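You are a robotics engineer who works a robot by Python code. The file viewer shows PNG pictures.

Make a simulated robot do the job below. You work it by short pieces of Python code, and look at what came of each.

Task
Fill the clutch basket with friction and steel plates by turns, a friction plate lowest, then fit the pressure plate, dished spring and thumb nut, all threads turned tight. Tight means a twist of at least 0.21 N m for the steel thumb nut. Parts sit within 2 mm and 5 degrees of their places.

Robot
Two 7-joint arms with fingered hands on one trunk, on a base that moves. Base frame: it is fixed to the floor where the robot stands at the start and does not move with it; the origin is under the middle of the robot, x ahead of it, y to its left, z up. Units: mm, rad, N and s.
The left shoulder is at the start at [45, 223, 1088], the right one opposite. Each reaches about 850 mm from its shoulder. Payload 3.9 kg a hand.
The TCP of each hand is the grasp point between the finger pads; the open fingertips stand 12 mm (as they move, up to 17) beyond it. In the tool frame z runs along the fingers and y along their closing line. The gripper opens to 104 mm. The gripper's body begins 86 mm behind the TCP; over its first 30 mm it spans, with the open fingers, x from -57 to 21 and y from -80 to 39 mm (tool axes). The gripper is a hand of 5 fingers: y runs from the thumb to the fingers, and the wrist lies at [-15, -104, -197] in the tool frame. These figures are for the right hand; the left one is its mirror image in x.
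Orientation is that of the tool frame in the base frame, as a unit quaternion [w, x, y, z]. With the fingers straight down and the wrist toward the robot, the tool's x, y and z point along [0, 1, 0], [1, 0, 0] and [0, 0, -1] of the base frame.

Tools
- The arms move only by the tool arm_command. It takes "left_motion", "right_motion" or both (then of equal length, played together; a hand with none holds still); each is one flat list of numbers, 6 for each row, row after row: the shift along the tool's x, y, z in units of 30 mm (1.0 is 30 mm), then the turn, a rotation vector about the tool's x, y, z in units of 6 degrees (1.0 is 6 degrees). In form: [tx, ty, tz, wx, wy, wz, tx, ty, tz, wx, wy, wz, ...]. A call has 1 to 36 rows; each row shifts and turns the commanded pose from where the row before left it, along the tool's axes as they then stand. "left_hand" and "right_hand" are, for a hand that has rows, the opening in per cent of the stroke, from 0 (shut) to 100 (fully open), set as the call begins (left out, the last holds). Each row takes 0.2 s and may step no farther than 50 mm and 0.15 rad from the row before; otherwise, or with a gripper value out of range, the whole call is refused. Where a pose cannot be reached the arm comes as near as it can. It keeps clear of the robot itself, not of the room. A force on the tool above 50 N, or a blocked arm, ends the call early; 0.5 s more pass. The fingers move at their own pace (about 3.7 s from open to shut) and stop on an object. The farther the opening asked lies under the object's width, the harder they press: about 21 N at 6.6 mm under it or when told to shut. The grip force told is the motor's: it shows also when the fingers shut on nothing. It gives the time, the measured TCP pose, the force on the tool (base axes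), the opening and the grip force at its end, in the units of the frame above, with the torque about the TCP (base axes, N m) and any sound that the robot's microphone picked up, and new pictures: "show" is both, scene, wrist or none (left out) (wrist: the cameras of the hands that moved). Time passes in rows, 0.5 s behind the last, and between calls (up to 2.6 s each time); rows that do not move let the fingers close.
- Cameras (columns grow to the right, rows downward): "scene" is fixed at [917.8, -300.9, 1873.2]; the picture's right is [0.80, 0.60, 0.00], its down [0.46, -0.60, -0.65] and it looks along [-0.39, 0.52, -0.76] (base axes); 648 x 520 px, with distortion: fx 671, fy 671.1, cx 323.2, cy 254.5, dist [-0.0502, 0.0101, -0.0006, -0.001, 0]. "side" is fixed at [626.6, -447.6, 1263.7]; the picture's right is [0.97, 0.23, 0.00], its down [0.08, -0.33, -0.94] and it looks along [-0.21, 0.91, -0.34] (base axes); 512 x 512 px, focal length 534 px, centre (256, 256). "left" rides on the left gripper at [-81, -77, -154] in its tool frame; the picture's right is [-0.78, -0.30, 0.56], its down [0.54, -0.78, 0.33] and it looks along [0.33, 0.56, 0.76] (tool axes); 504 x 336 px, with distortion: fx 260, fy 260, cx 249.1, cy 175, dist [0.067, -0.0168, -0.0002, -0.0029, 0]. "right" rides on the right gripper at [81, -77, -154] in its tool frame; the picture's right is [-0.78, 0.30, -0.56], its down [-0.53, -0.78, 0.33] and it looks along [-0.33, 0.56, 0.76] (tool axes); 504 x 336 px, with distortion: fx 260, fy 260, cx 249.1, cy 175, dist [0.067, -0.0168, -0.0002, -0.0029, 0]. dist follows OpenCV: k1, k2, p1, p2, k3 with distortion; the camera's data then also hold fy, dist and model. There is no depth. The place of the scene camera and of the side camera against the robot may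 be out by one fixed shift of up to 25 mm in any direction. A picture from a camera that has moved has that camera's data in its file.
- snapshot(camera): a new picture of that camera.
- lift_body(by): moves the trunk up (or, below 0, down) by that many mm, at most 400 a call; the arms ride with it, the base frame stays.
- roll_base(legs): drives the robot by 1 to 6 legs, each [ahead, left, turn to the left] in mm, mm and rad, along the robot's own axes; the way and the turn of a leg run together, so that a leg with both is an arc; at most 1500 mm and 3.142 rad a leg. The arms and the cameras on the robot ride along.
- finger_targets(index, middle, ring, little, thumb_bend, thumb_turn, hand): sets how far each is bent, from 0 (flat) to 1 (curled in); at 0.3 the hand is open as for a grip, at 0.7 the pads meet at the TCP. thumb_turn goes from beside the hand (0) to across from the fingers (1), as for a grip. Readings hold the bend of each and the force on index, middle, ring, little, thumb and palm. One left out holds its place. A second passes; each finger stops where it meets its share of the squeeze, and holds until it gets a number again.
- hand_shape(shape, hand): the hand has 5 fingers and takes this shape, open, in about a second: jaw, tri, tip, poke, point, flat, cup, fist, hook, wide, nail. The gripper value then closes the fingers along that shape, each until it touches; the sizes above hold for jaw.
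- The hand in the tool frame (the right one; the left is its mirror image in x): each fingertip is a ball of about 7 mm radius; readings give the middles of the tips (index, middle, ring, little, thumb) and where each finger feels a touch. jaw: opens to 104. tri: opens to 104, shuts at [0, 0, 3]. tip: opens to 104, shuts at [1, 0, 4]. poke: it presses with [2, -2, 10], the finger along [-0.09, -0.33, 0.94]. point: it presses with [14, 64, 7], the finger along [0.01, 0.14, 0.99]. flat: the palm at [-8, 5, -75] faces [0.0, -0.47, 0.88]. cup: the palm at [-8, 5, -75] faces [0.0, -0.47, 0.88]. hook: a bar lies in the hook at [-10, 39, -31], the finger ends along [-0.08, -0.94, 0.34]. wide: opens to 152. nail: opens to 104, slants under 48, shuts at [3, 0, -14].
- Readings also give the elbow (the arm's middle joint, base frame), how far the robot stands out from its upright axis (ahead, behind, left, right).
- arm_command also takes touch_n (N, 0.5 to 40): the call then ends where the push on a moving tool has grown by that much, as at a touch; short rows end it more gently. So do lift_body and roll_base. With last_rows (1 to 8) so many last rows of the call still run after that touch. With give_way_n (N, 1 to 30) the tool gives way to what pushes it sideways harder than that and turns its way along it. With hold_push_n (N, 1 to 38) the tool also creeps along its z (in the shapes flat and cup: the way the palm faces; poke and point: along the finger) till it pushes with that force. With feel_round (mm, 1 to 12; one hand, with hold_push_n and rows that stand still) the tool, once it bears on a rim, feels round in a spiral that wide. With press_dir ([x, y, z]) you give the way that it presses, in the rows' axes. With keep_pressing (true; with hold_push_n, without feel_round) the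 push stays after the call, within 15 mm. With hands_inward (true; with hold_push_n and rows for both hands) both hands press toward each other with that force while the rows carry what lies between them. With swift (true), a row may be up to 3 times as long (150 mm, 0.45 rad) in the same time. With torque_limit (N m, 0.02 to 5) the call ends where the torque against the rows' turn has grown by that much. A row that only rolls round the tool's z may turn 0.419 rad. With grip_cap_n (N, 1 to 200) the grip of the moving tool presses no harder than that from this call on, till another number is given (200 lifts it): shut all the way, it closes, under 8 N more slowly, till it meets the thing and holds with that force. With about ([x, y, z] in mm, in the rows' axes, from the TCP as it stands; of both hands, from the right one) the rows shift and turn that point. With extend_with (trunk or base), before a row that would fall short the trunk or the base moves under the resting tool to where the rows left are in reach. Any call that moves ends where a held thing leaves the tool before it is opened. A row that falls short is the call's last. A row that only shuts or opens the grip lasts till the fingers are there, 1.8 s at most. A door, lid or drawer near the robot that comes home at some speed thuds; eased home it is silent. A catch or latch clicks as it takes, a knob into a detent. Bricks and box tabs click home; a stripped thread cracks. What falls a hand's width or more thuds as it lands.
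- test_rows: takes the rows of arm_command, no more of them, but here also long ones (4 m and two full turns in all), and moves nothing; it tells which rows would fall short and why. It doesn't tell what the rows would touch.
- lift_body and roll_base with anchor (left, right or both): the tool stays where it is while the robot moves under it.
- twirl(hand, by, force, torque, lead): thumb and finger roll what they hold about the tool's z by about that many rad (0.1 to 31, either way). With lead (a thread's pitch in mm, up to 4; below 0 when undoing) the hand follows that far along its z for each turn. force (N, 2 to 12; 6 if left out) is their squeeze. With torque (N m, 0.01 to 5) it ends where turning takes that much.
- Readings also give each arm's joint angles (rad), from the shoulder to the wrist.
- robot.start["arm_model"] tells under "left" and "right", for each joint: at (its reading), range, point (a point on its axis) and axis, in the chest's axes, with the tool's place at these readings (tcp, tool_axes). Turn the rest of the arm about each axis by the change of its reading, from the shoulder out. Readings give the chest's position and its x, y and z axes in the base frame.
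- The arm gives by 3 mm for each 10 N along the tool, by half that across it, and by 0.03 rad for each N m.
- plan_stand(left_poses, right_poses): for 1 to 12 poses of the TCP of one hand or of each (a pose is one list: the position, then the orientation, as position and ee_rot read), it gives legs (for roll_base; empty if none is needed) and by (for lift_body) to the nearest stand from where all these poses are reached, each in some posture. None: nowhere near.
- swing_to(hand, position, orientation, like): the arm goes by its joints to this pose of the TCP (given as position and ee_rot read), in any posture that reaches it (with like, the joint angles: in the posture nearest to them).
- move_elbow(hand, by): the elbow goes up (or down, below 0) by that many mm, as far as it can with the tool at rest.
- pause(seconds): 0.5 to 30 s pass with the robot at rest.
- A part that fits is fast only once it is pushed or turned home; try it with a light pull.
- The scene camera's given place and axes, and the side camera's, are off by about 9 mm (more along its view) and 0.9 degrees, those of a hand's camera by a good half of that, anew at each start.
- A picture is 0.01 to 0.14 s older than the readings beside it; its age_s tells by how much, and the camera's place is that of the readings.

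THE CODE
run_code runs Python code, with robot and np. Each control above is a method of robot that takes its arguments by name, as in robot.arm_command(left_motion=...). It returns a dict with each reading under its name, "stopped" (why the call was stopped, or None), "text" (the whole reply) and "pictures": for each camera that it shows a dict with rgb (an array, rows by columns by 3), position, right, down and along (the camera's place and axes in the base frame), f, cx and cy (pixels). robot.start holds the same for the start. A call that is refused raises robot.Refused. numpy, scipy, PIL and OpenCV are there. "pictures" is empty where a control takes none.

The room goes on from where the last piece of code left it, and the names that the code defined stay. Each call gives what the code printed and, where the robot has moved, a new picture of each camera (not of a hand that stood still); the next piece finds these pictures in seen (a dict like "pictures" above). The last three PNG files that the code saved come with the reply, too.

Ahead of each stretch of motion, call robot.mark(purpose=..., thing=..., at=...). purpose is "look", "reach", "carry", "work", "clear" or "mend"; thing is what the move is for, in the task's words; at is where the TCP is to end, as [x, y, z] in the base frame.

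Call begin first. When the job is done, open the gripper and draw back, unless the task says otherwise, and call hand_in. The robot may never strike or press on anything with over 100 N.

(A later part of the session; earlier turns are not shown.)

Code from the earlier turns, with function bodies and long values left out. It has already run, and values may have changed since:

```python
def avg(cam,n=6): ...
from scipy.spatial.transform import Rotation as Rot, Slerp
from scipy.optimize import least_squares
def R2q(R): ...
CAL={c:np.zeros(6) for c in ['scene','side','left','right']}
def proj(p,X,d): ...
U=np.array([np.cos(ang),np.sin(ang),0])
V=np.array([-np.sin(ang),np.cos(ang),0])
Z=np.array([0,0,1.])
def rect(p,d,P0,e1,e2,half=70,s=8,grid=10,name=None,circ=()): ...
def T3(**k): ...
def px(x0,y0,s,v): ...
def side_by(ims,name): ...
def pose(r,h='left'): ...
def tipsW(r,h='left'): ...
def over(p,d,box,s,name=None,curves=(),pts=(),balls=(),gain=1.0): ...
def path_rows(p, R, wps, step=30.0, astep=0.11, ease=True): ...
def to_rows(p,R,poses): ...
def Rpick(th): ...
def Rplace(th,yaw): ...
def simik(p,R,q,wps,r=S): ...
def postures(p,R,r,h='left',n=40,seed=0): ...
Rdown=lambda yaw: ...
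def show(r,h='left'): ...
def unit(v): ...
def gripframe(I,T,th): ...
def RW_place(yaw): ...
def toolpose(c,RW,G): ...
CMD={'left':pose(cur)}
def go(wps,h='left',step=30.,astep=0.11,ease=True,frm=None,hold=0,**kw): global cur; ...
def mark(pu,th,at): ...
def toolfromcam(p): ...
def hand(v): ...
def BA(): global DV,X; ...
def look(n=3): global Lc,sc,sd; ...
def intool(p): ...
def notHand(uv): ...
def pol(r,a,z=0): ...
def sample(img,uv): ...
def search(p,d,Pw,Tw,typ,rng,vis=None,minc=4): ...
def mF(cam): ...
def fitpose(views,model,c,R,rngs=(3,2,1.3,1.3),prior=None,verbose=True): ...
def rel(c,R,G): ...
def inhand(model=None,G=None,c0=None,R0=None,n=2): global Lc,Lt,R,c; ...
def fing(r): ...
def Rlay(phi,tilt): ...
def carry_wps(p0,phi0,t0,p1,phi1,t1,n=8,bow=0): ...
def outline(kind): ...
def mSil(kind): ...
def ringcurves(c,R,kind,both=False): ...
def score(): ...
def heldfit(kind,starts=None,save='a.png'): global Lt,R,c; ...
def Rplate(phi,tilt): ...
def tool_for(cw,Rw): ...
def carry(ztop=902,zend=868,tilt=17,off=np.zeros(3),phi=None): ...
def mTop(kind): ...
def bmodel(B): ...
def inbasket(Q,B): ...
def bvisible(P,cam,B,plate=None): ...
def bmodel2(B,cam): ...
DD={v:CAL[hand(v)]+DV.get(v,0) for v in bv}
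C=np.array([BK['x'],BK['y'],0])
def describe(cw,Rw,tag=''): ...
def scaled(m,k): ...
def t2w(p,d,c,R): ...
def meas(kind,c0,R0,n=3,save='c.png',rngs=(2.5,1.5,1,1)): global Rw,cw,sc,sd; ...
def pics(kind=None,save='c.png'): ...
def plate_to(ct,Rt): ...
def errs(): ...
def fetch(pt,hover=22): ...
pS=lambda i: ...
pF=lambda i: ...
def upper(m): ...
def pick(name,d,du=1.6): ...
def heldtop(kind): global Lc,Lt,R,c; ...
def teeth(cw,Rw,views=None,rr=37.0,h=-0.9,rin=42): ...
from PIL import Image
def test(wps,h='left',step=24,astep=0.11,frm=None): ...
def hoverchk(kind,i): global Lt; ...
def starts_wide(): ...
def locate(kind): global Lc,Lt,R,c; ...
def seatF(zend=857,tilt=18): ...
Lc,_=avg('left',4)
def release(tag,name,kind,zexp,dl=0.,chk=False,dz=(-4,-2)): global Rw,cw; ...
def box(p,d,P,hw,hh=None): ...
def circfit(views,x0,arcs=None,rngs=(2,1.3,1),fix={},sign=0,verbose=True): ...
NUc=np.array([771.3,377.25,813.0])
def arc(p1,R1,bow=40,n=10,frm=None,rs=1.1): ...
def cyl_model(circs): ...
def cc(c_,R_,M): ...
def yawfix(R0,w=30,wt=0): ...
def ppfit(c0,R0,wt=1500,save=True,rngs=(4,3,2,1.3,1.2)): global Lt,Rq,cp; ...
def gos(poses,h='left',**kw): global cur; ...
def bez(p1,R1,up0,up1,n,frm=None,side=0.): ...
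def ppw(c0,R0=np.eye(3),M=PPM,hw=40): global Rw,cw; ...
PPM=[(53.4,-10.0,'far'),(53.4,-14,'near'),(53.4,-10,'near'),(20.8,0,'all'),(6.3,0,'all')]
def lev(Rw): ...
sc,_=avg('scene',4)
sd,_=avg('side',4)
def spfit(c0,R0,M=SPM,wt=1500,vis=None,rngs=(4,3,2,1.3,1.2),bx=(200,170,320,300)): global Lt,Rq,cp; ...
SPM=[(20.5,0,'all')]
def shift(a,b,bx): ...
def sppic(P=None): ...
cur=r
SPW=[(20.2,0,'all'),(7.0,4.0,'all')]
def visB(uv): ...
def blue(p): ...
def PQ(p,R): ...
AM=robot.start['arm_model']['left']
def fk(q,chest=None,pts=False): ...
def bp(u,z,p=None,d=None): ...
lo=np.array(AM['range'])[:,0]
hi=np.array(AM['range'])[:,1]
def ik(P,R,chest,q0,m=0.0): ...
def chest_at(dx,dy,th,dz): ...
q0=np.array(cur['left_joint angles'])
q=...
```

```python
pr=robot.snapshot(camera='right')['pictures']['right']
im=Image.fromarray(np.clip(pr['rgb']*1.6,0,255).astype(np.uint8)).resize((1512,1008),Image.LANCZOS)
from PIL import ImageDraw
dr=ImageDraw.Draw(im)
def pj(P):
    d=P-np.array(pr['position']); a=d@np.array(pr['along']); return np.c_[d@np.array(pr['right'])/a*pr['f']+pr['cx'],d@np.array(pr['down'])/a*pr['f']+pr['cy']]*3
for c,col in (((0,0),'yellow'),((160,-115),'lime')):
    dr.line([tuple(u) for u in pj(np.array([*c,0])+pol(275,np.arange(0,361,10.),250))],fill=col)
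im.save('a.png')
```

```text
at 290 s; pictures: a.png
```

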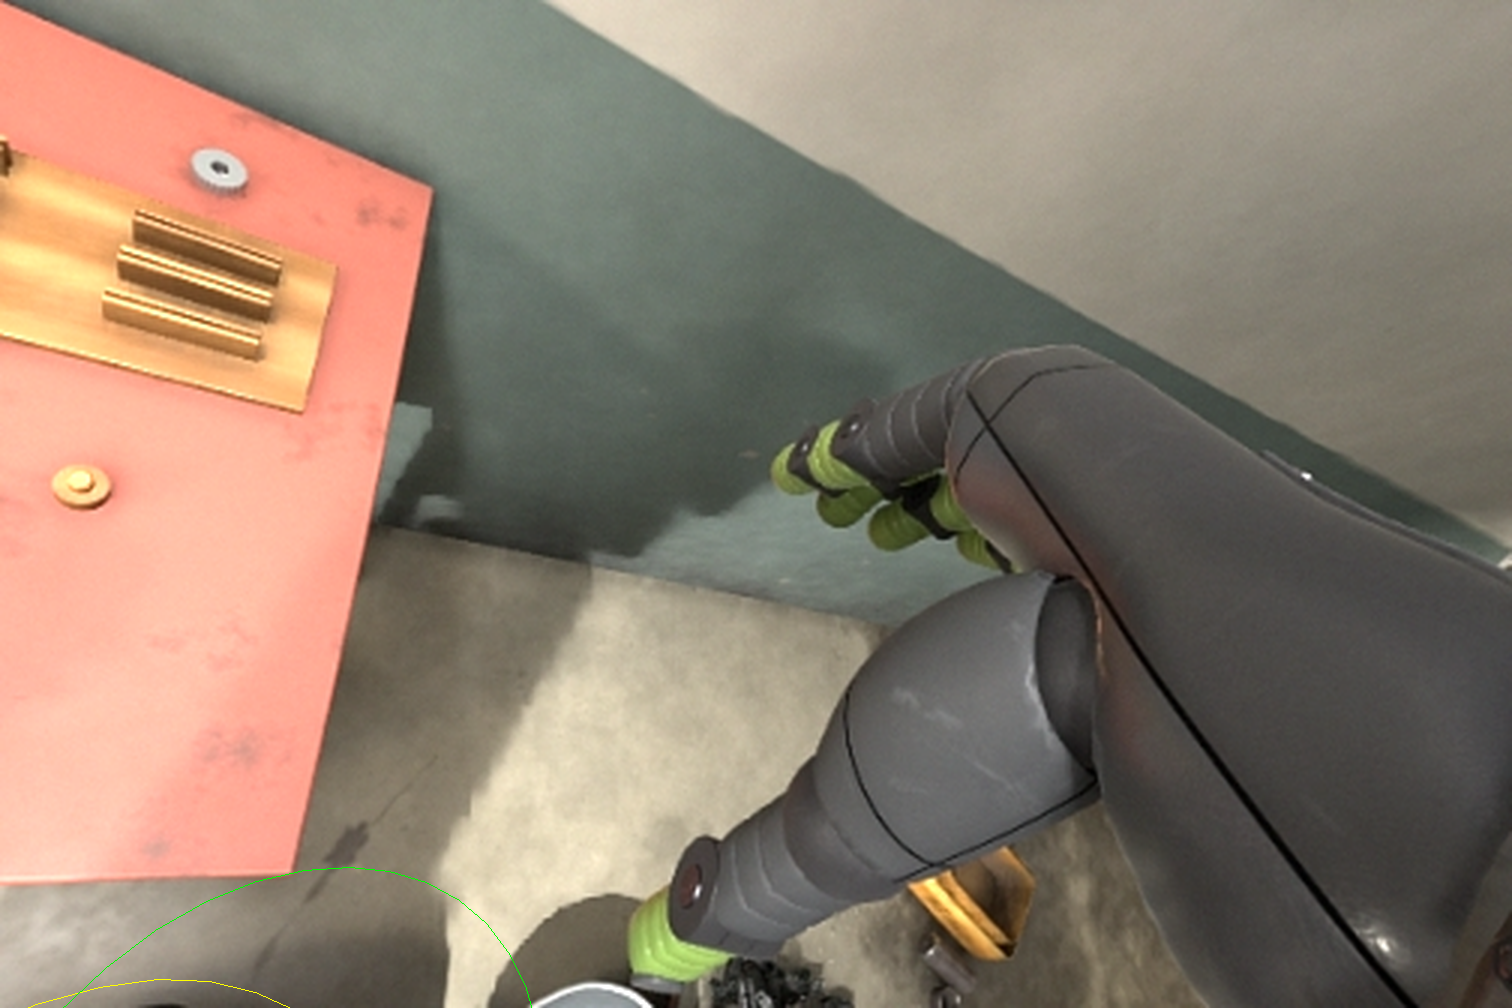

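```python
import cv2
K=np.array([[pr['f'],0,pr['cx']],[0,pr['f'],pr['cy']],[0,0,1.]]); Dk=np.array([0.067,-0.0168,-0.0002,-0.0029,0])
Rr=np.array([pr['right'],pr['down'],pr['along']]).T; Pr=np.array(pr['position'])
def bpr(u,z):
    x=cv2.undistortPoints(np.array([[u]],float),K,Dk)[0,0]; d=Rr@np.r_[x,1]; return Pr+d*(z-Pr[2])/d[2]
for z in (150,250,300,400):
    print(z,[bpr((a/3,b/3),z)[:2].round(0).tolist() for a,b in ((532,1005),(555,988),(595,980),(635,990),(655,1005))])
print('shadow',[bpr((a/3,b/3),0)[:2].round(0).tolist() for a,b in ((495,1000),(520,935),(570,900),(620,895),(665,905))])
a,_=avg('right',6)
Image.fromarray(np.clip(a['f64'][270:336,130:290]*2.2,0,255).astype(np.uint8)).resize((1440,594),Image.LANCZOS).save('a.png')
print('scene bottom edge',[bp((u,519),250)[:2].round(0).tolist() for u in (0,50,200,250,300)])
```

```text
150 [[370.0, -353.0], [398.0, -375.0], [424.0, -430.0], [431.0, -497.0], [424.0, -537.0]]
250 [[369.0, -313.0], [394.0, -334.0], [418.0, -383.0], [425.0, -445.0], [418.0, -482.0]]
300 [[368.0, -293.0], [392.0, -313.0], [415.0, -360.0], [422.0, -419.0], [415.0, -455.0]]
400 [[367.0, -253.0], [389.0, -271.0], [410.0, -314.0], [416.0, -368.0], [410.0, -400.0]]
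shadow [[362.0, -354.0], [450.0, -349.0], [521.0, -405.0], [558.0, -488.0], [574.0, -577.0]]
scene bottom edge [[-64.0, -356.0], [34.0, -279.0], [323.0, -53.0], [418.0, 21.0], [514.0, 94.0]]
at 290 s; pictures: a.png
```

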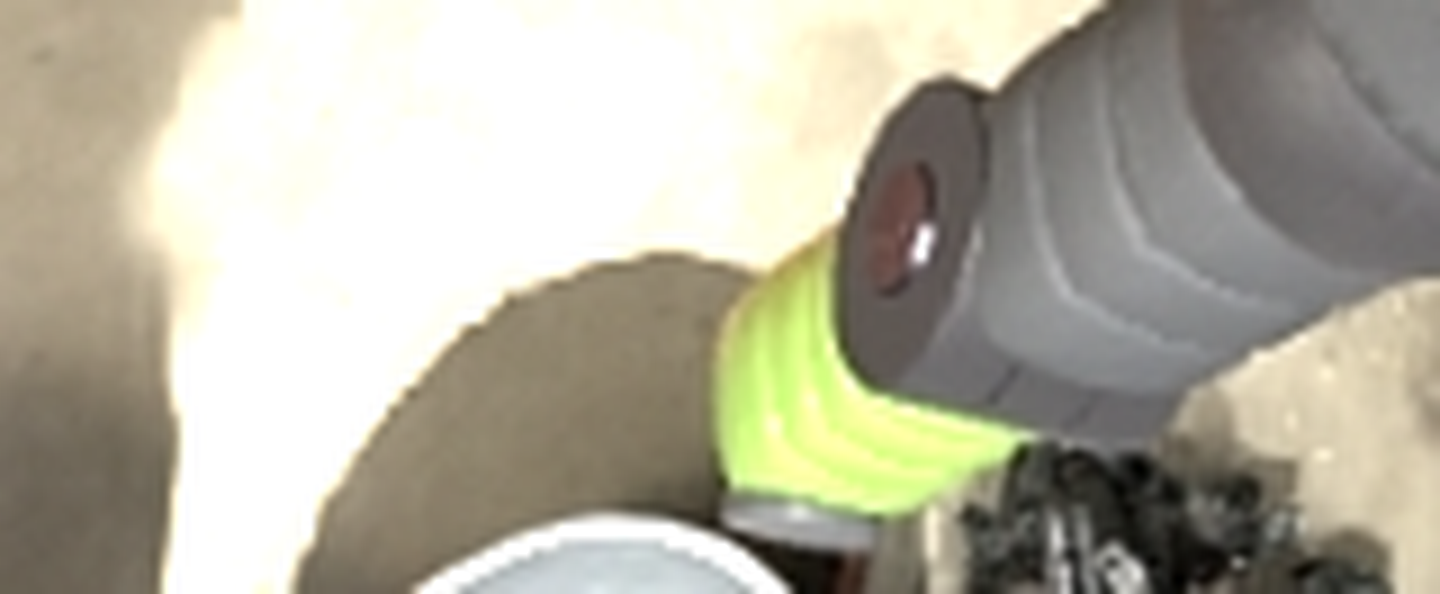

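```python
def uv(u,v,z): return u*U+v*V+z*Z
print('nut U,V',NUc@U,NUc@V)
for u in ((912/2,691/2),(921/2,693/2),(906/2,768/2),(897/2,766/2)):
    P=bp(u,830); print(round(P@U,1),round(P@V,1))
cv=[np.array([uv(776,5,830),uv(776,85,830),uv(786,85,830),uv(786,5,830),uv(776,5,830)]),NUc+pol(16,np.arange(0,361,15.)),NUc+pol(16,np.arange(0,361,15.),-10)]
P=uv(810,65,815)
side_by([over(sc,DD['scene'],box(sc,DD['scene'],P,50),8,curves=cv,gain=1.2),over(sd,DD['side'],box(sd,DD['side'],P,50),8,curves=cv,gain=1.2)],'c.png')
for st in ((100,55,0,0),(110,60,0,0)):
    ch=chest_at(*st)
    for y in (-10,0,10,20):
        q,e=ik(np.array([NUc[0],NUc[1],812]),Rdown(y),ch,q0); print(st,y,q.round(2),round(e,1))
```

```text
nut U,V 855.4603628427313 73.5446810108142
777.4 101.8
785.8 101.9
785.6 20.6
777.7 20.4
(100, 55, 0, 0) -10 [ 0.99  0.47 -0.74  0.74  0.93 -0.85 -0.14] 0.0
(100, 55, 0, 0) 0 [ 0.98  0.49 -0.8   0.81  0.78 -0.86  0.18] 0.0
(100, 55, 0, 0) 10 [ 0.98  0.48 -0.83  0.85  0.62 -0.91  0.47] 0.0
(100, 55, 0, 0) 20 [ 0.98  0.45 -0.84  0.86  0.49 -0.98  0.71] 0.0
(110, 60, 0, 0) -10 [ 0.95  0.51 -0.76  0.84  0.92 -0.86 -0.07] 0.0
(110, 60, 0, 0) 0 [ 0.95  0.52 -0.81  0.9   0.76 -0.88  0.25] 0.0
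(110, 60, 0, 0) 10 [ 0.95  0.51 -0.83  0.94  0.61 -0.94  0.52] 0.0
(110, 60, 0, 0) 20 [ 0.95  0.48 -0.84  0.94  0.47 -1.02  0.75] 0.0
at 290 s; pictures: c.png
```

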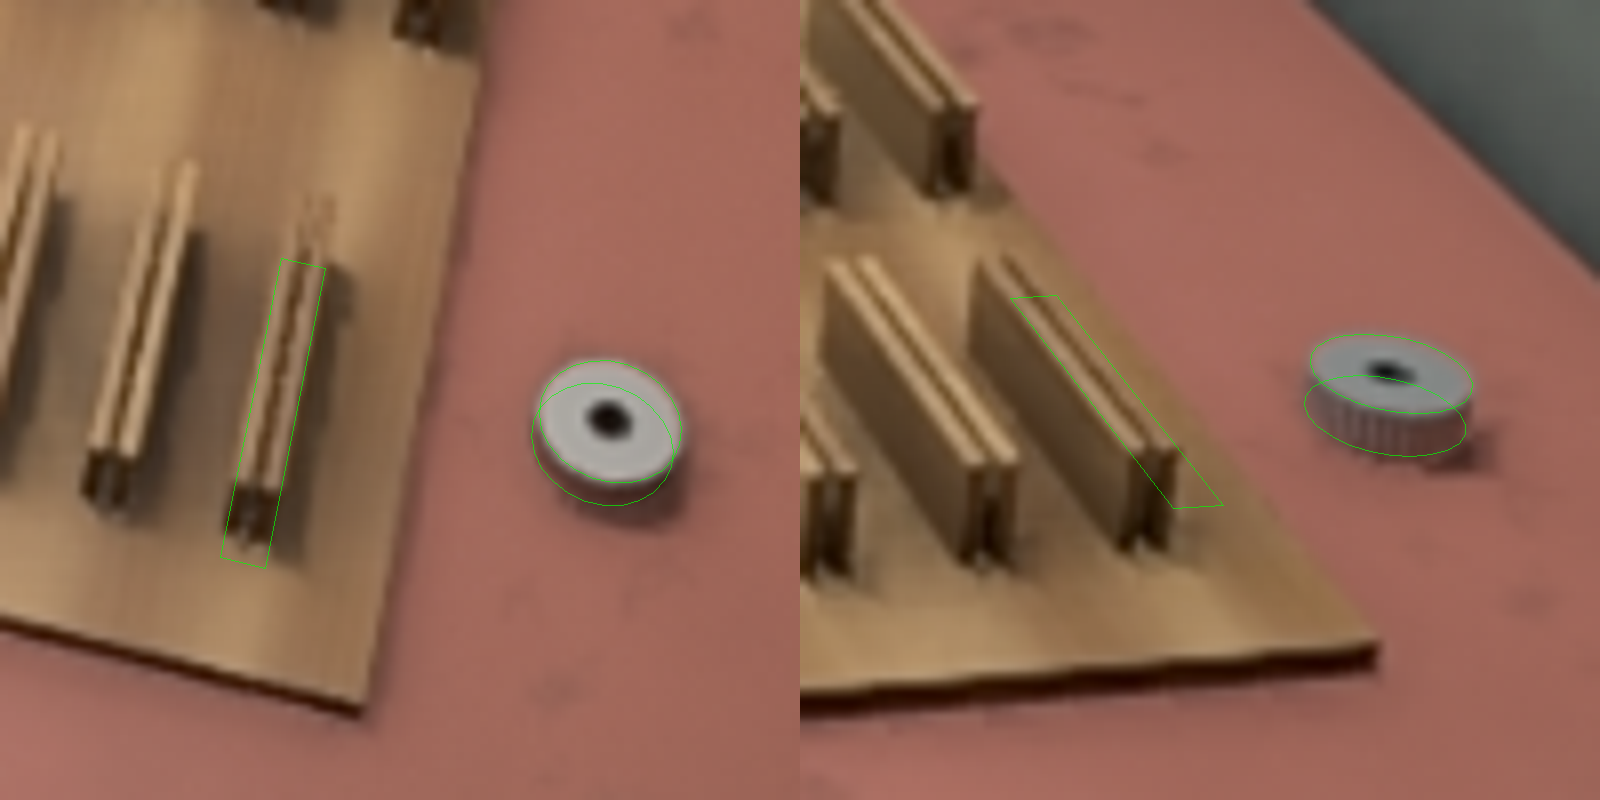

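```python
Rn=Rdown(12)
pn=np.array([NUc[0],NUc[1],0])+Rn@np.array([1.0,1.5,0])
mark('reach','thumb nut',pn+812.5*Z)
r=robot.roll_base(legs=[[105,55,0]]); cur=r
print(r['stopped'],r['robot x, y, heading'],pose(r)[0],r['clock'])
if not r['stopped']:
    r=robot.hand_shape(shape='tip',hand='left'); cur=r
    CMD['left']=pose(r); print(CMD['left'])
    ps=bez(pn+842*Z,Rn,0,55,14,side=0.0)
    print(np.array([[p@U,p@V,p[2]] for p,_ in ps]).round(0))
    t=robot.test_rows(left_motion=to_rows(*CMD['left'],ps+[(pn+811*Z,Rn)])); print(t['text'][:500])
```

```text
None [102.5, 52.0, 0.005] [470.7 421.6 899.1] 291.6
(array([469.2, 421.4, 901.3]), array([[-0.088,  0.996,  0.001],
       [ 0.996,  0.088, -0.028],
       [-0.028, -0.001, -1.   ]]))
[[594. 221. 901.]
 [605. 215. 901.]
 [623. 205. 900.]
 [645. 193. 899.]
 [671. 178. 897.]
 [700. 162. 895.]
 [730. 145. 892.]
 [759. 129. 887.]
 [788. 113. 882.]
 [813.  99. 875.]
 [834.  87. 867.]
 [850.  78. 857.]
 [856.  75. 847.]
 [857.  74. 842.]]
every row is in reach
left fingertips at the last pose, as now bent (base frame): [[825.0, 389.0, 806.0], [765.0, 385.0, 856.0], [759.0, 400.0, 864.0], [755.0, 412.0, 871.0], [715.0, 364.0, 808.0]]
at 293 s; pictures: scene, right, left, side
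```

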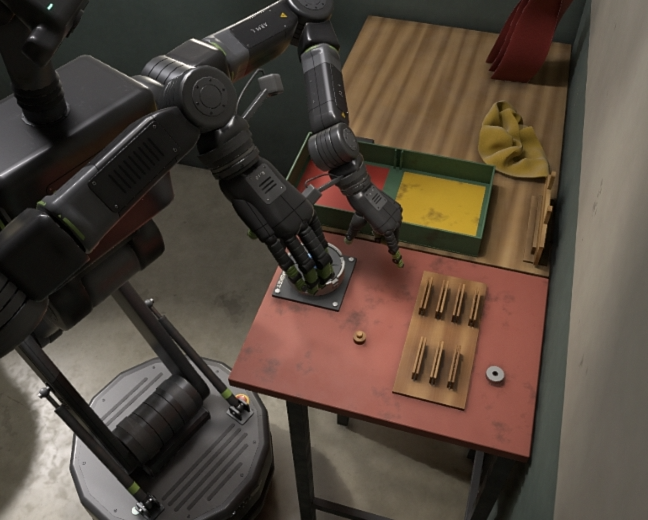

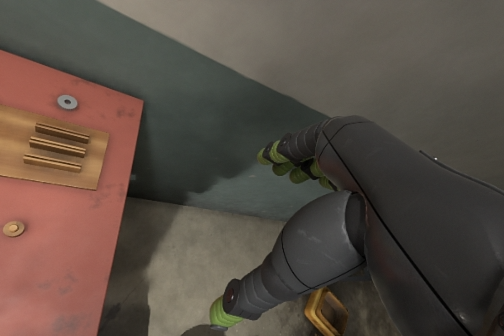

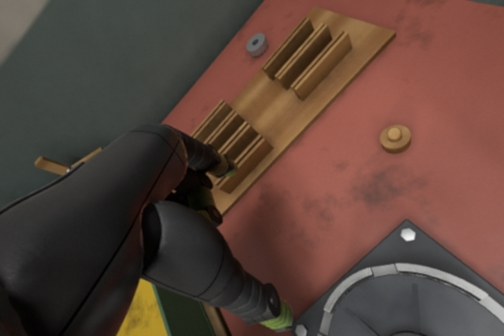

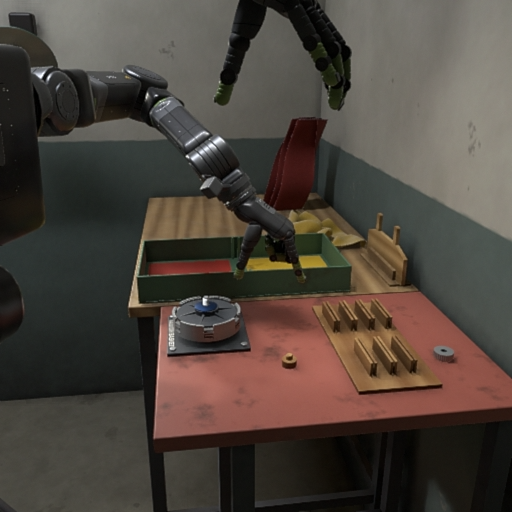

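```python
ps=bez(pn+836*Z,Rn,0,60,14)
r=gos(ps,left_hand=47); fing(r)
look(3); FV=[(sc,DD['scene']),(sd,DD['side'])]
n=circfit(FV,[*NUc,16],sign=-1)
T=tipsW(r); print(T[[0,4]], 'mid',(T[0]+T[4])/2)
cv=[NUc+pol(16,np.arange(0,361,15.))]
P=NUc+10*Z
side_by([over(sc,DD['scene'],box(sc,DD['scene'],P,35),8,curves=cv,balls=[T[0],T[4]],gain=1.3),over(sd,DD['side'],box(sd,DD['side'],P,35),8,curves=cv,balls=[T[0],T[4]],gain=1.3),over(Lc,CAL['left'],box(Lc,CAL['left'],P,70),4,curves=cv+[T[[0,4]]*[1,1,0]+813*Z],balls=[T[0],T[4]],gain=1.6)],'c.png')
```

```text
t 295.8 stop None pos [771.4 376.7 835.8] err [-1.159 -1.84  -0.2  ] deg [-0.18  0.14 -0.07] F [-1.3, 0.1, 0.7] elbow [357.8, 422.7, 1031.4]
  * left joints allow a turn about the tool's z of [0.873, -1.047]
  w 48.3 ff [0.0, 0.0, 0.0, 0.1, 0.0, 0.0] tips [[-0.2, 32.0, 4.5], [9.0, -4.5, -47.4], [0.5, -32.2, 2.7]] touch None tq [-0.01, -0.03, -0.01]
   circ [771.31 377.49 812.68  15.87] [60, 37] 0.1
[[802.739 383.105 831.201]
 [739.785 370.525 833.199]] mid [771.262 376.815 832.2  ]
at 296 s; pictures: scene, left, side, c.png
```

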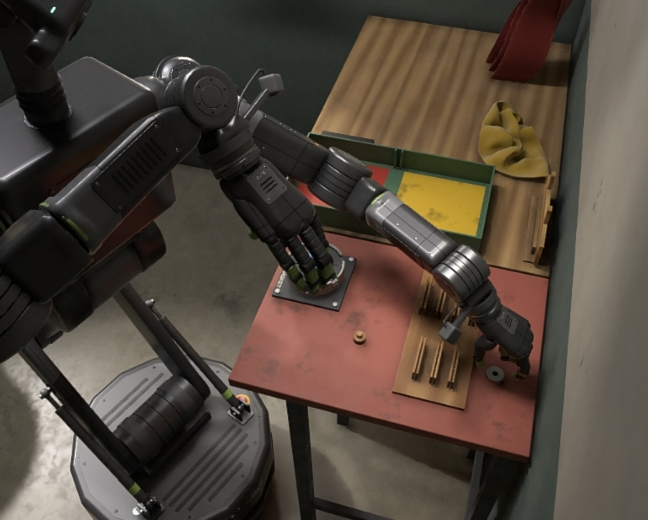

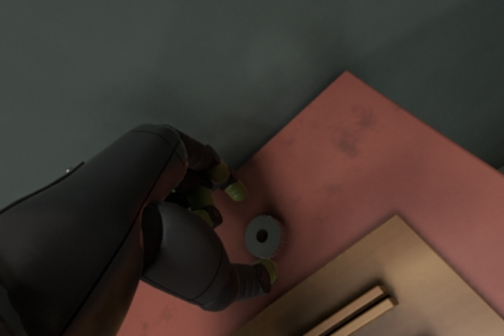

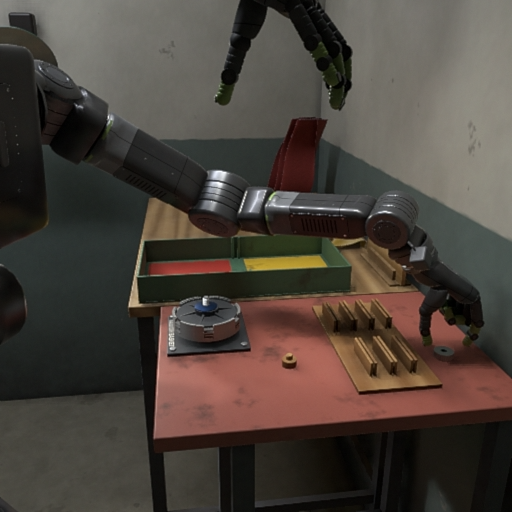

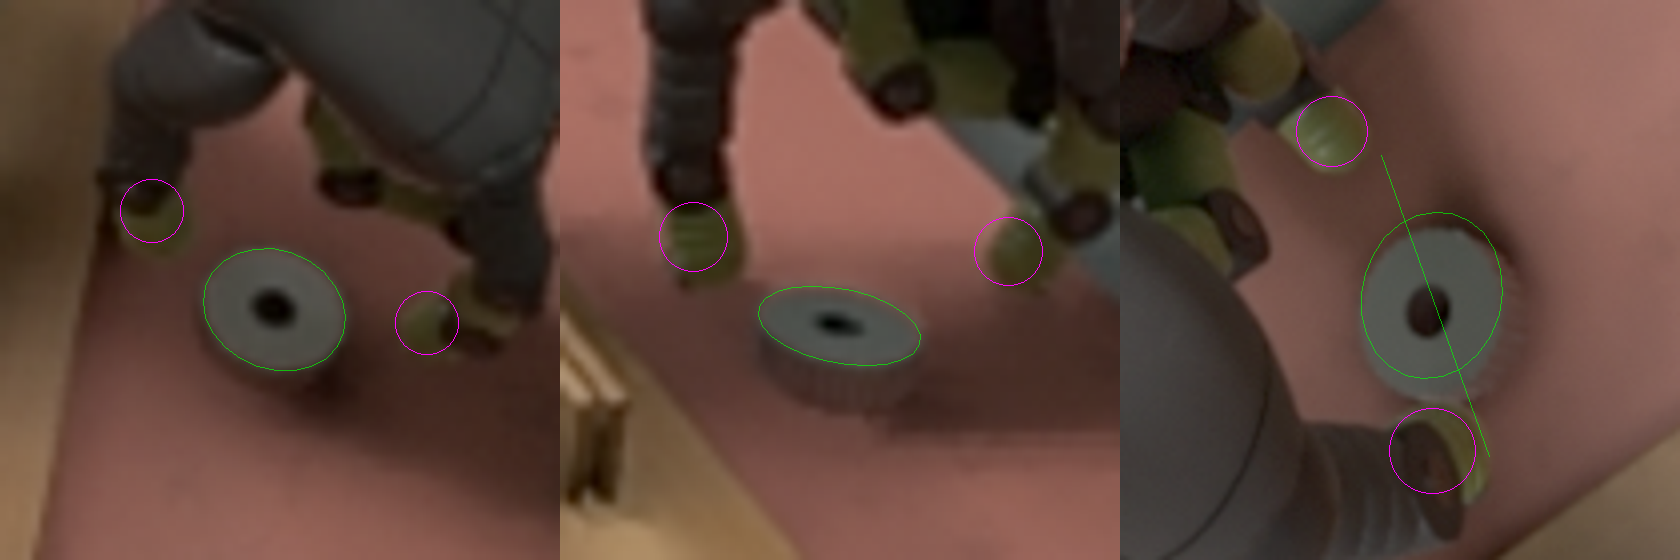

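```python
look(6)
WV=[(Lc,CAL['left'])]
b=box(Lc,CAL['left'],P,70); u=np.array([b[0]+(1429-1120)/4-0.5,b[1]+311/4-0.5])
g=bp(u,813.5,Lc,CAL['left']); print(g)
def redn(p):
    q=dict(p); f=p['f64']; b=(f[...,0]-f[...,1])/(f.sum(2)+30)*600
    q['f64']=np.repeat(b[...,None],3,2); return q
h=circfit(WV,[*g,4.8],sign=1,fix={2:813.5})
o=circfit([(redn(Lc),CAL['left'])],[*h[:3],16],sign=1,fix={2:813.5})
o2=circfit(WV,[*h[:3],16],fix={2:813.5})
a,Ra=pose(cur); print('in tool',Ra.T@(h[:3]-a),Ra.T@(o[:3]-a))
over(Lc,CAL['left'],box(Lc,CAL['left'],h[:3],45),10,'c.png',curves=[h[:3]+pol(16,np.arange(0,361,10.)),h[:3]+pol(h[3],np.arange(0,361,10.)),h[:3]+pol(16,np.arange(0,361,10.),-10)],gain=2.2)
```

```text
[ -9.693 245.364 813.5  ]
   circ [-11.46 251.11 813.5   -4.79] [7] 0.22
   circ [-19.16 248.13 813.5   24.77] [3] 0.01
   circ [-10.81 243.25 813.5   22.34] [6] 0.37
in tool [  39.002 -791.84    24.661] [  37.678 -799.991   24.69 ]
at 296 s; pictures: c.png
```

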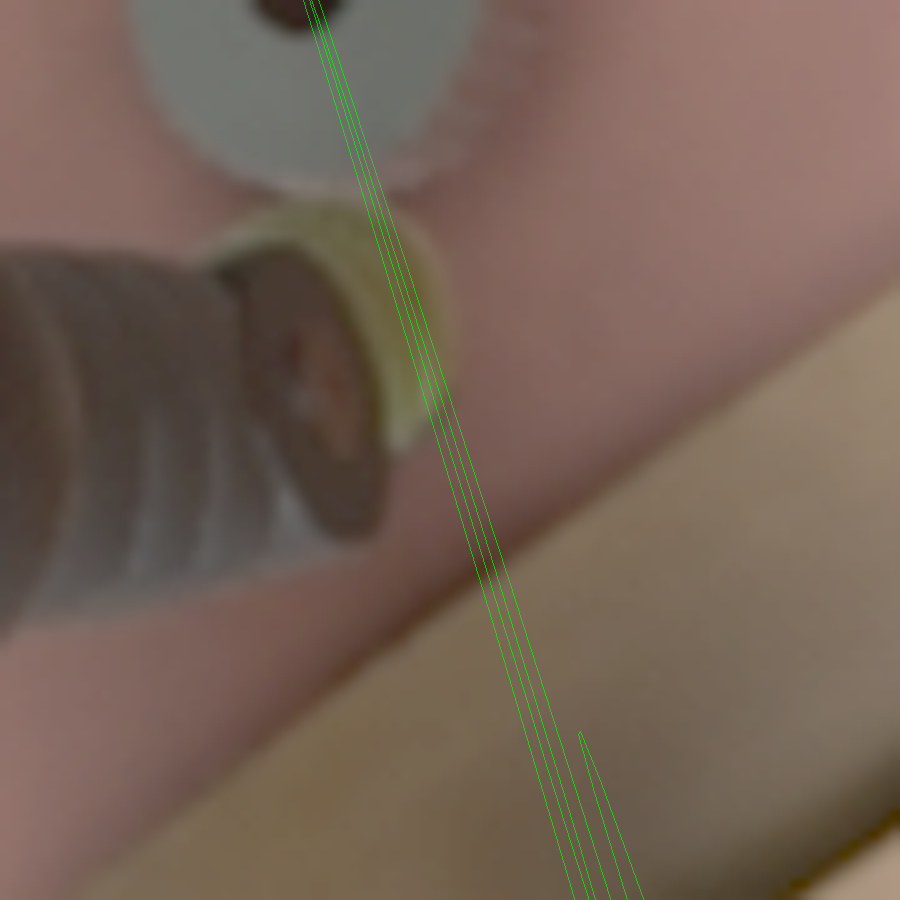

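```python
def bp(u,z,p=None,d=None,x0=(300,200.)):
    p=p or sc; d=d if d is not None else DD['scene']
    s=least_squares(lambda x:proj(p,np.array([[x[0],x[1],z]]),d)[0]-np.array(u),np.array(x0,float)); return np.r_[s.x,z]
g=bp(u,813.5,Lc,CAL['left'],NUc[:2]); print(g)
h=circfit(WV,[*g,4.8],sign=1,fix={2:813.5})
o=circfit([(redn(Lc),CAL['left'])],[*h[:3],16],sign=1,fix={2:813.5})
o2=circfit(WV,[*h[:3],16],fix={2:813.5})
a,Ra=pose(cur); print('in tool',Ra.T@(h[:3]-a),Ra.T@(o[:3]-a))
over(Lc,CAL['left'],box(Lc,CAL['left'],h[:3],45),10,'c.png',curves=[h[:3]+pol(16,np.arange(0,361,10.)),h[:3]+pol(h[3],np.arange(0,361,10.)),h[:3]+pol(16,np.arange(0,361,10.),-10)],gain=2.2)
off=(NUc-h[:3])*[1,1,0]; T2=T+off
side_by([over(sc,DD['scene'],box(sc,DD['scene'],P,35),10,balls=[T2[0],T2[4]],gain=1.8),over(sd,DD['side'],box(sd,DD['side'],P,35),10,balls=[T2[0],T2[4]],gain=1.8)],'a.png')
```

```text
[767.75  377.613 813.5  ]
   circ [767.77 377.83 813.5    5.05] [60] 0.09
   circ [768.04 377.83 813.5   16.16] [56] 0.18
   circ [767.78 377.76 813.5   15.99] [57] 0.12
in tool [ 1.916 -3.25  22.305] [ 1.854 -2.985 22.305]
at 296 s; pictures: c.png, a.png
```

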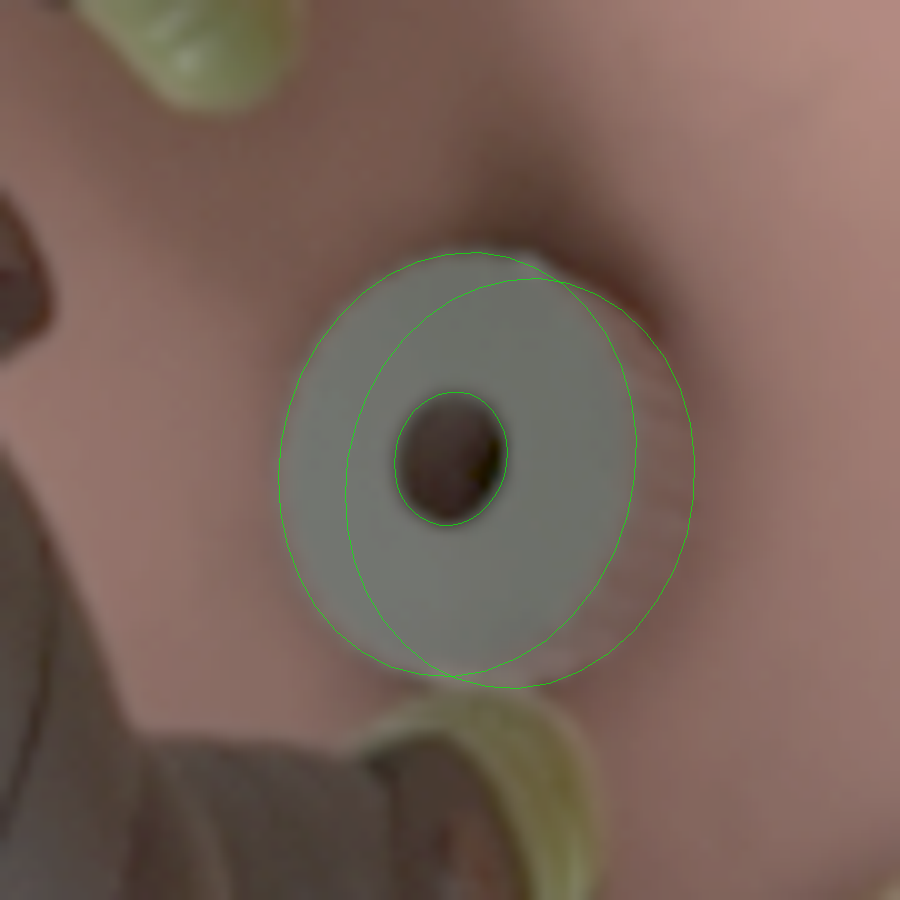

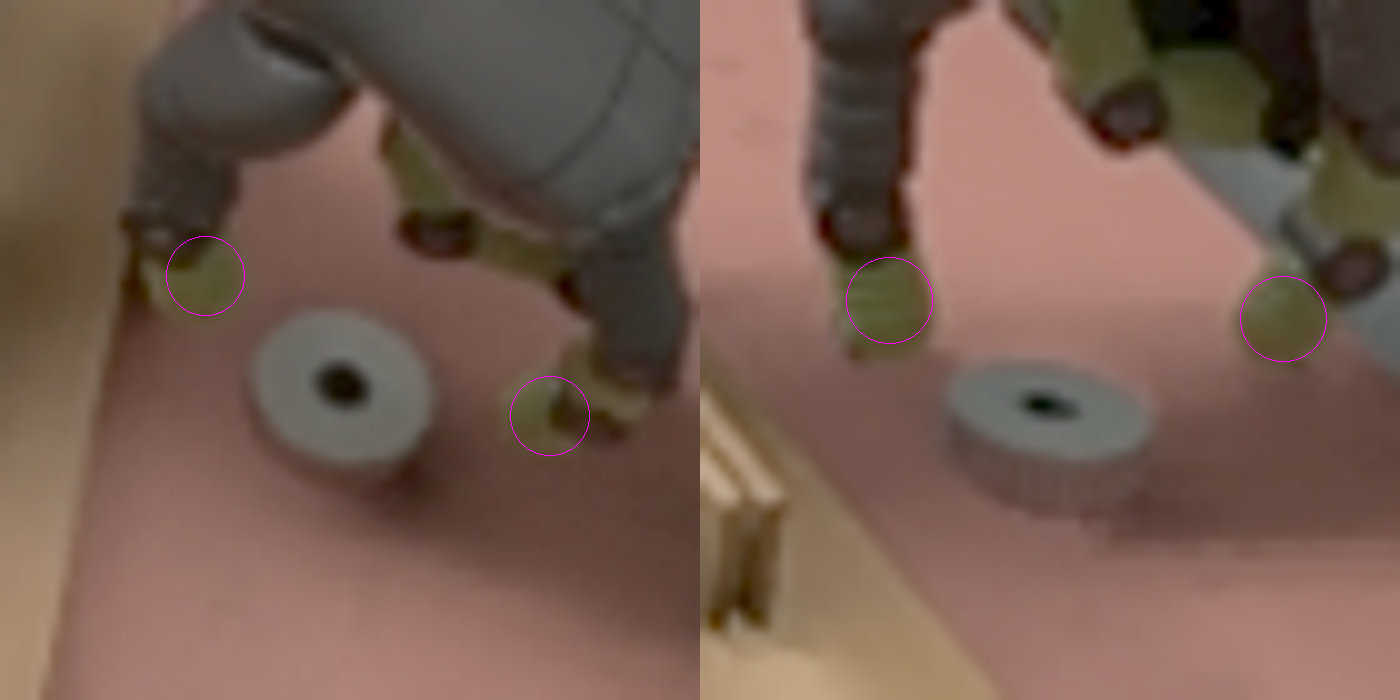

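```python
p0,R0=CMD['left']
d=R0@np.array([1.9,-2.2,0])
mark('reach','thumb nut',[768.8,378.1,812.4])
ps=[(p0+d*k-z*Z,R0) for k,z in ((0.4,3),(0.8,8),(1,13),(1,18),(1,21.7),(1,23.5))]
r=gos(ps,touch_n=3); fing(r)
look(4); WV=[(Lc,CAL['left'])]
h=circfit(WV,[*h[:3],5],sign=1,fix={2:813.5})
a,Ra=pose(cur); print('in tool',Ra.T@(h[:3]-a))
T=tipsW(r); P=NUc
side_by([over(sc,DD['scene'],box(sc,DD['scene'],P,35),8,gain=1.8),over(sd,DD['side'],box(sd,DD['side'],P,35),8,gain=1.8),over(Lc,CAL['left'],box(Lc,CAL['left'],P,56),5,curves=[h[:3]+pol(16,np.arange(0,361,10.)),T[[0,4]]*[1,1,0]+813.5*Z],balls=[T[0],T[4]],gain=2)],'c.png')
```

```text
t 297.4 stop None pos [769.4 379.  812. ] err [-0.612 -0.941 -0.5  ] deg [-0.18  0.14 -0.07] F [0.5, 0.3, 0.2] elbow [349.8, 424.1, 1022.0]
  * left joints allow a turn about the tool's z of [0.698, -0.873]
  w 48.3 ff [0.1, 0.1, 0.1, 0.1, 0.0, 0.0] tips [[-0.2, 32.0, 4.5], [9.0, -4.5, -47.4], [0.5, -32.2, 2.7]] touch None tq [0.02, 0.0, 0.03]
   circ [769.96 378.21 813.5    5.15] [60] 0.01
in tool [-0.894  0.38  -1.499]
at 297 s; pictures: scene, left, side, c.png
```

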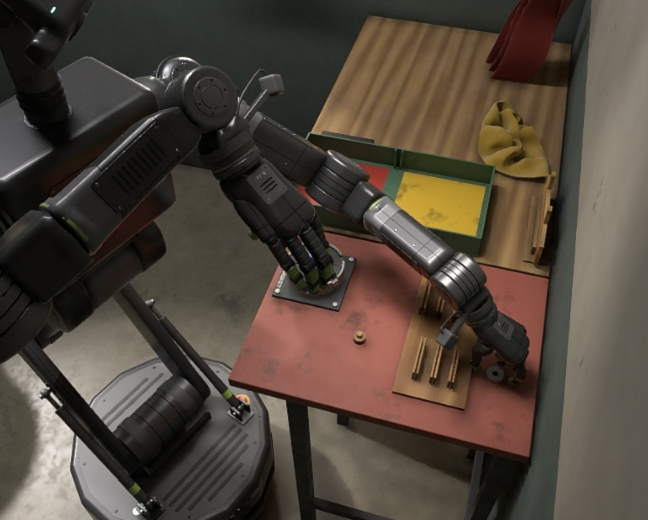

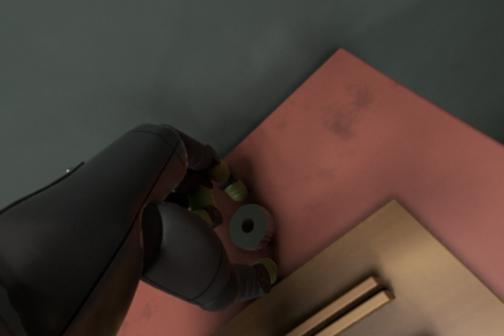

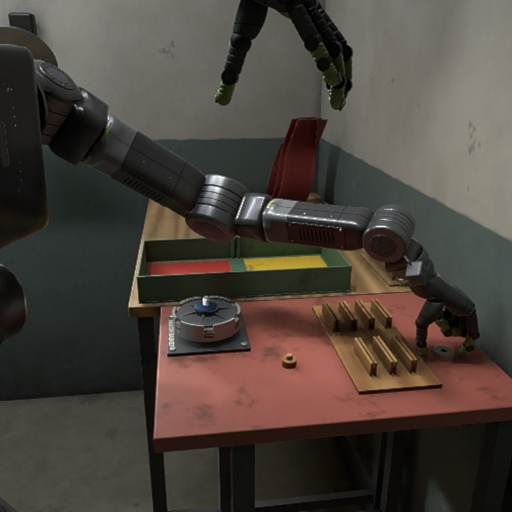

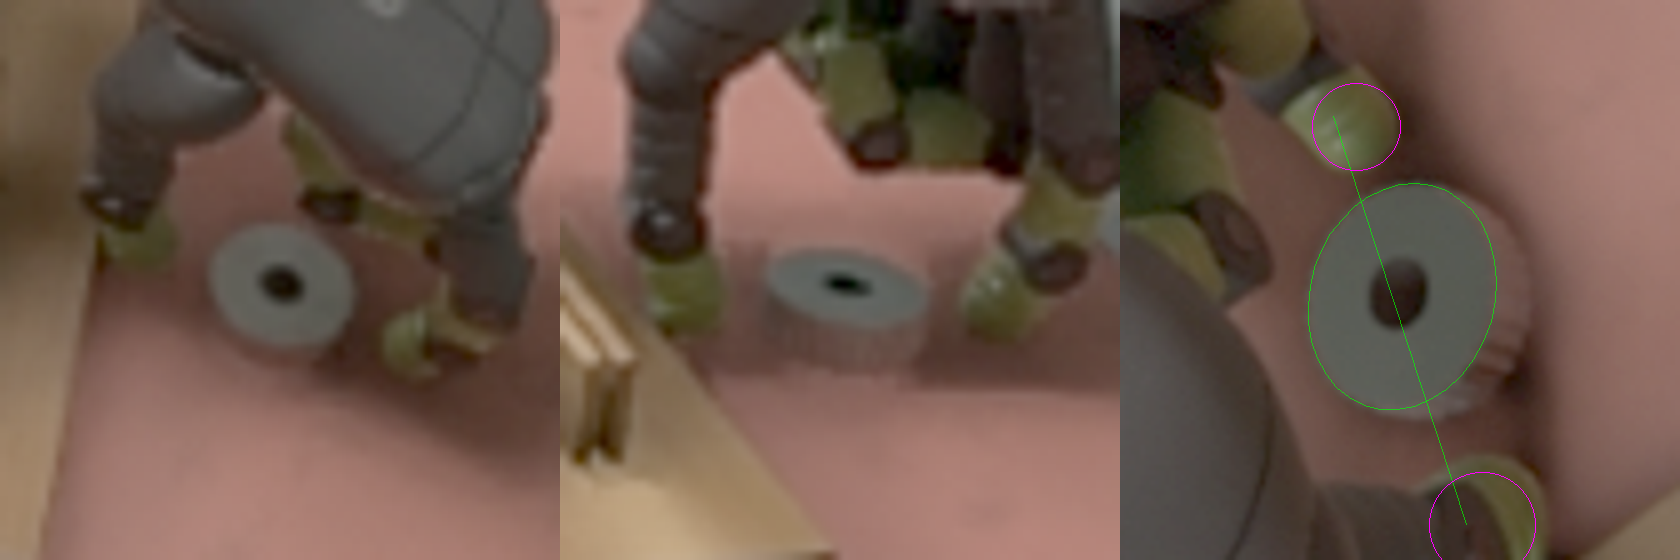

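```python
p0,R0=CMD['left']
r=gos([(p0,R0)]*6,left_hand=0,grip_cap_n=8); fing(r)
look(4); WV=[(Lc,CAL['left'])]
a,Ra=pose(cur)
h=circfit(WV,[*(a+Ra@np.array([-0.9,-0.5,-1.5])),5],sign=1,fix={2:a[2]+1.5},rngs=(3,2,1.3,1))
print('in tool',Ra.T@(h[:3]-a))
T=tipsW(r); P=NUc
side_by([over(sc,DD['scene'],box(sc,DD['scene'],P,35),8,gain=1.8),over(sd,DD['side'],box(sd,DD['side'],P,35),8,gain=1.8),over(Lc,CAL['left'],box(Lc,CAL['left'],P,56),5,curves=[h[:3]+pol(16,np.arange(0,361,10.)),T[[0,4]]*[1,1,0]+h[2]*Z],balls=[T[0],T[4]],gain=2)],'c.png')
print(SPM,SPW,PPM)
```

```text
t 299.9 stop None pos [769.1 377.6 812.9] err [-0.912 -2.341  0.4  ] deg [-0.18  0.14 -0.07] F [-0.1, 0.0, 0.07] elbow [351.1, 421.5, 1024.2]
  * left joints allow a turn about the tool's z of [0.698, -0.873]
  w 26.9 ff [7.8, 0.0, 0.0, 0.0, 7.6, 0.0] tips [[-1.0, 19.7, 4.6], [8.7, -2.9, -57.5], [0.2, -21.4, 2.8]] touch [[-0.9, 15.7, 5.2], None, None, None, [-0.1, -14.8, 2.7]] tq [0.02, 0.0, 0.01]
   circ [770.56 377.85 814.4    5.1 ] [60] 0.1
in tool [-0.062  1.476 -1.504]
[(20.5, 0, 'all')] [(20.2, 0, 'all'), (7.0, 4.0, 'all')] [(53.4, -10.0, 'far'), (53.4, -14, 'near'), (53.4, -10, 'near'), (20.8, 0, 'all'), (6.3, 0, 'all')]
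at 300 s; pictures: scene, left, side, c.png
```

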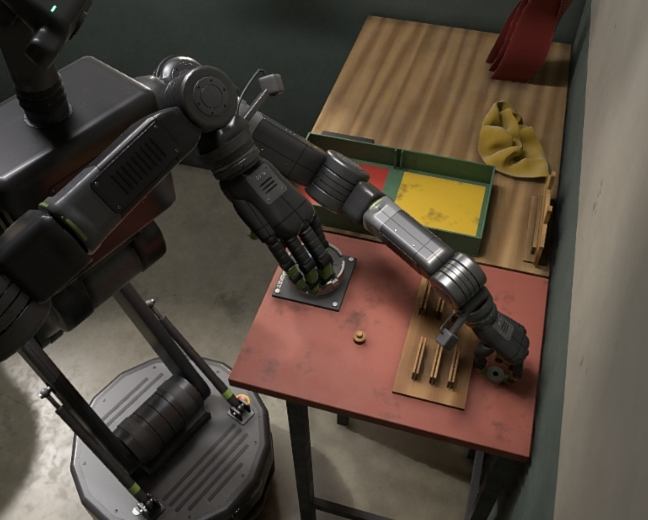

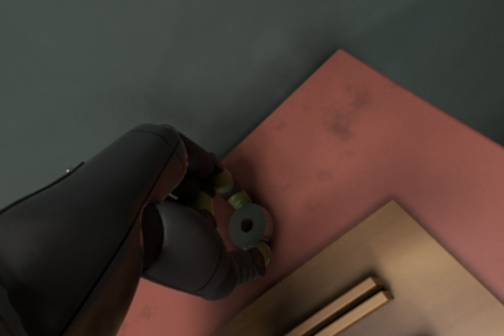

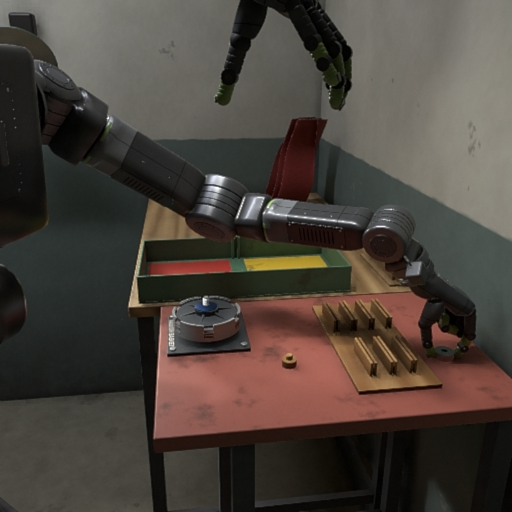

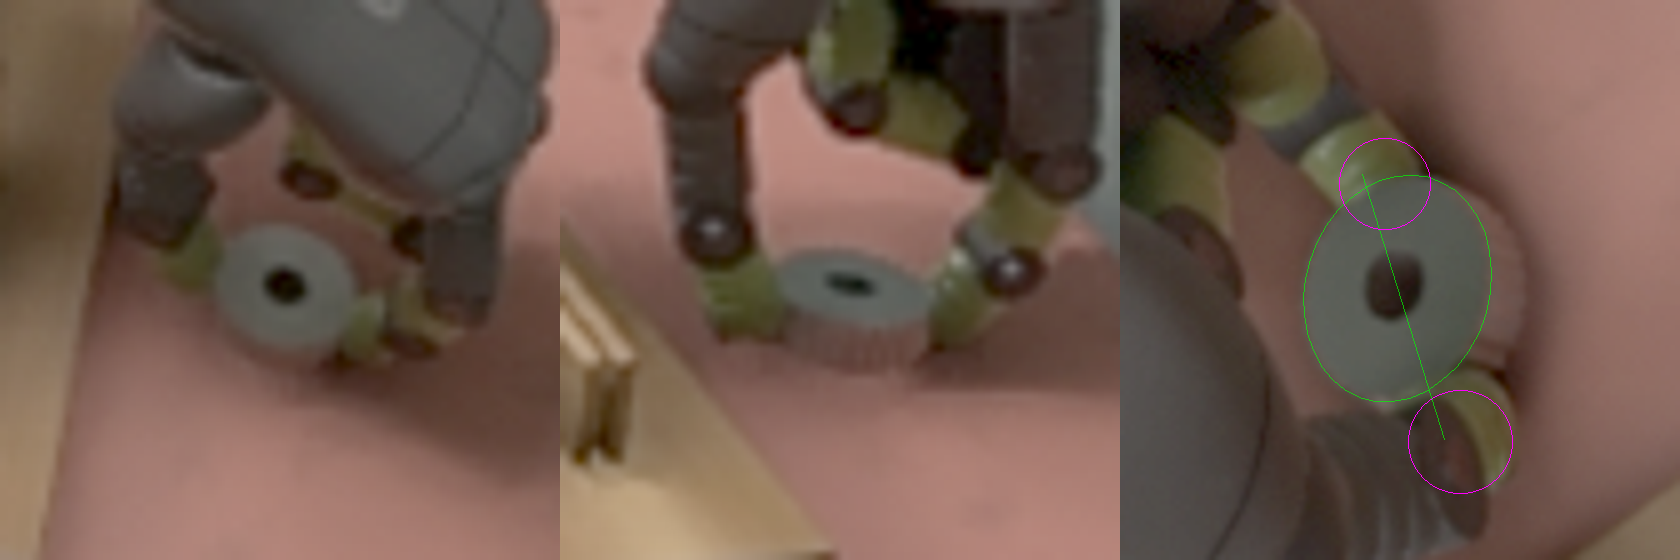

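```python
Rs=Rdown(25)
mark('carry','thumb nut',[C[0],C[1],886])
ps=bez(np.array([478,419,908.]),Rs,85,0,17)
print(np.array([[p@U,p@V,p[2]] for p,_ in ps]).round(0)[:7])
t=robot.test_rows(left_motion=to_rows(*CMD['left'],ps)); print(t['text'][:60])
if t['text'].startswith('every'):
    r=gos(ps); fing(r)
    if not r['stopped'] and r['left_finger forces'][0]>4:
        r=robot.roll_base(legs=[[-105,-55,0]]); cur=r
        print(r['stopped'],r['robot x, y, heading'],pose(r)[0],r['clock']); fing(r)
        CMD['left']=pose(r)
look(4)
a,Ra=pose(cur); P=a-5*Z
side_by([over(sc,DD['scene'],box(sc,DD['scene'],P,35),8,gain=1.8),over(sd,DD['side'],box(sd,DD['side'],P,35),8,gain=1.8),over(Lc,CAL['left'],box(Lc,CAL['left'],P,56),5,gain=2)],'c.png')
```

```text
[[855.  77. 816.]
 [853.  78. 825.]
 [847.  81. 837.]
 [835.  88. 850.]
 [818.  97. 861.]
 [798. 108. 871.]
 [775. 120. 880.]]
every row is in reach
left fingertips at the last pose, as n
t 303.7 stop None pos [478.3 420.5 909.7] err [0.3 1.5 1.7] deg [-0.17  0.38 -0.35] F [0.6, -0.2, -1.5] elbow [151.8, 588.4, 1109.6]
  * left joints allow a turn about the tool's z of [4.189, -0.698]
  w 26.9 ff [7.7, 0.1, 0.0, 0.0, 7.8, 0.1] tips [[-1.0, 19.7, 4.6], [8.7, -2.9, -57.5], [0.2, -21.4, 2.8]] touch [[-0.8, 15.4, 4.0], None, None, None, [-0.5, -15.3, 2.5]] tq [-0.01, -0.01, -0.02]
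None [-1.6, 0.8, -0.001] [374.1 361.2 907.8] 305.4
  w 26.7 ff [7.8, 0.1, 0.0, 0.0, 7.8, 0.1] tips [[0.0, 19.8, 3.5], [8.7, -2.9, -57.5], [-1.4, -20.7, 2.7]] touch [[-1.3, 15.6, 4.0], None, None, None, [0.5, -14.5, 2.7]] tq [0.02, -0.01, -0.01]
at 305 s; pictures: scene, right, left, side, c.png
```

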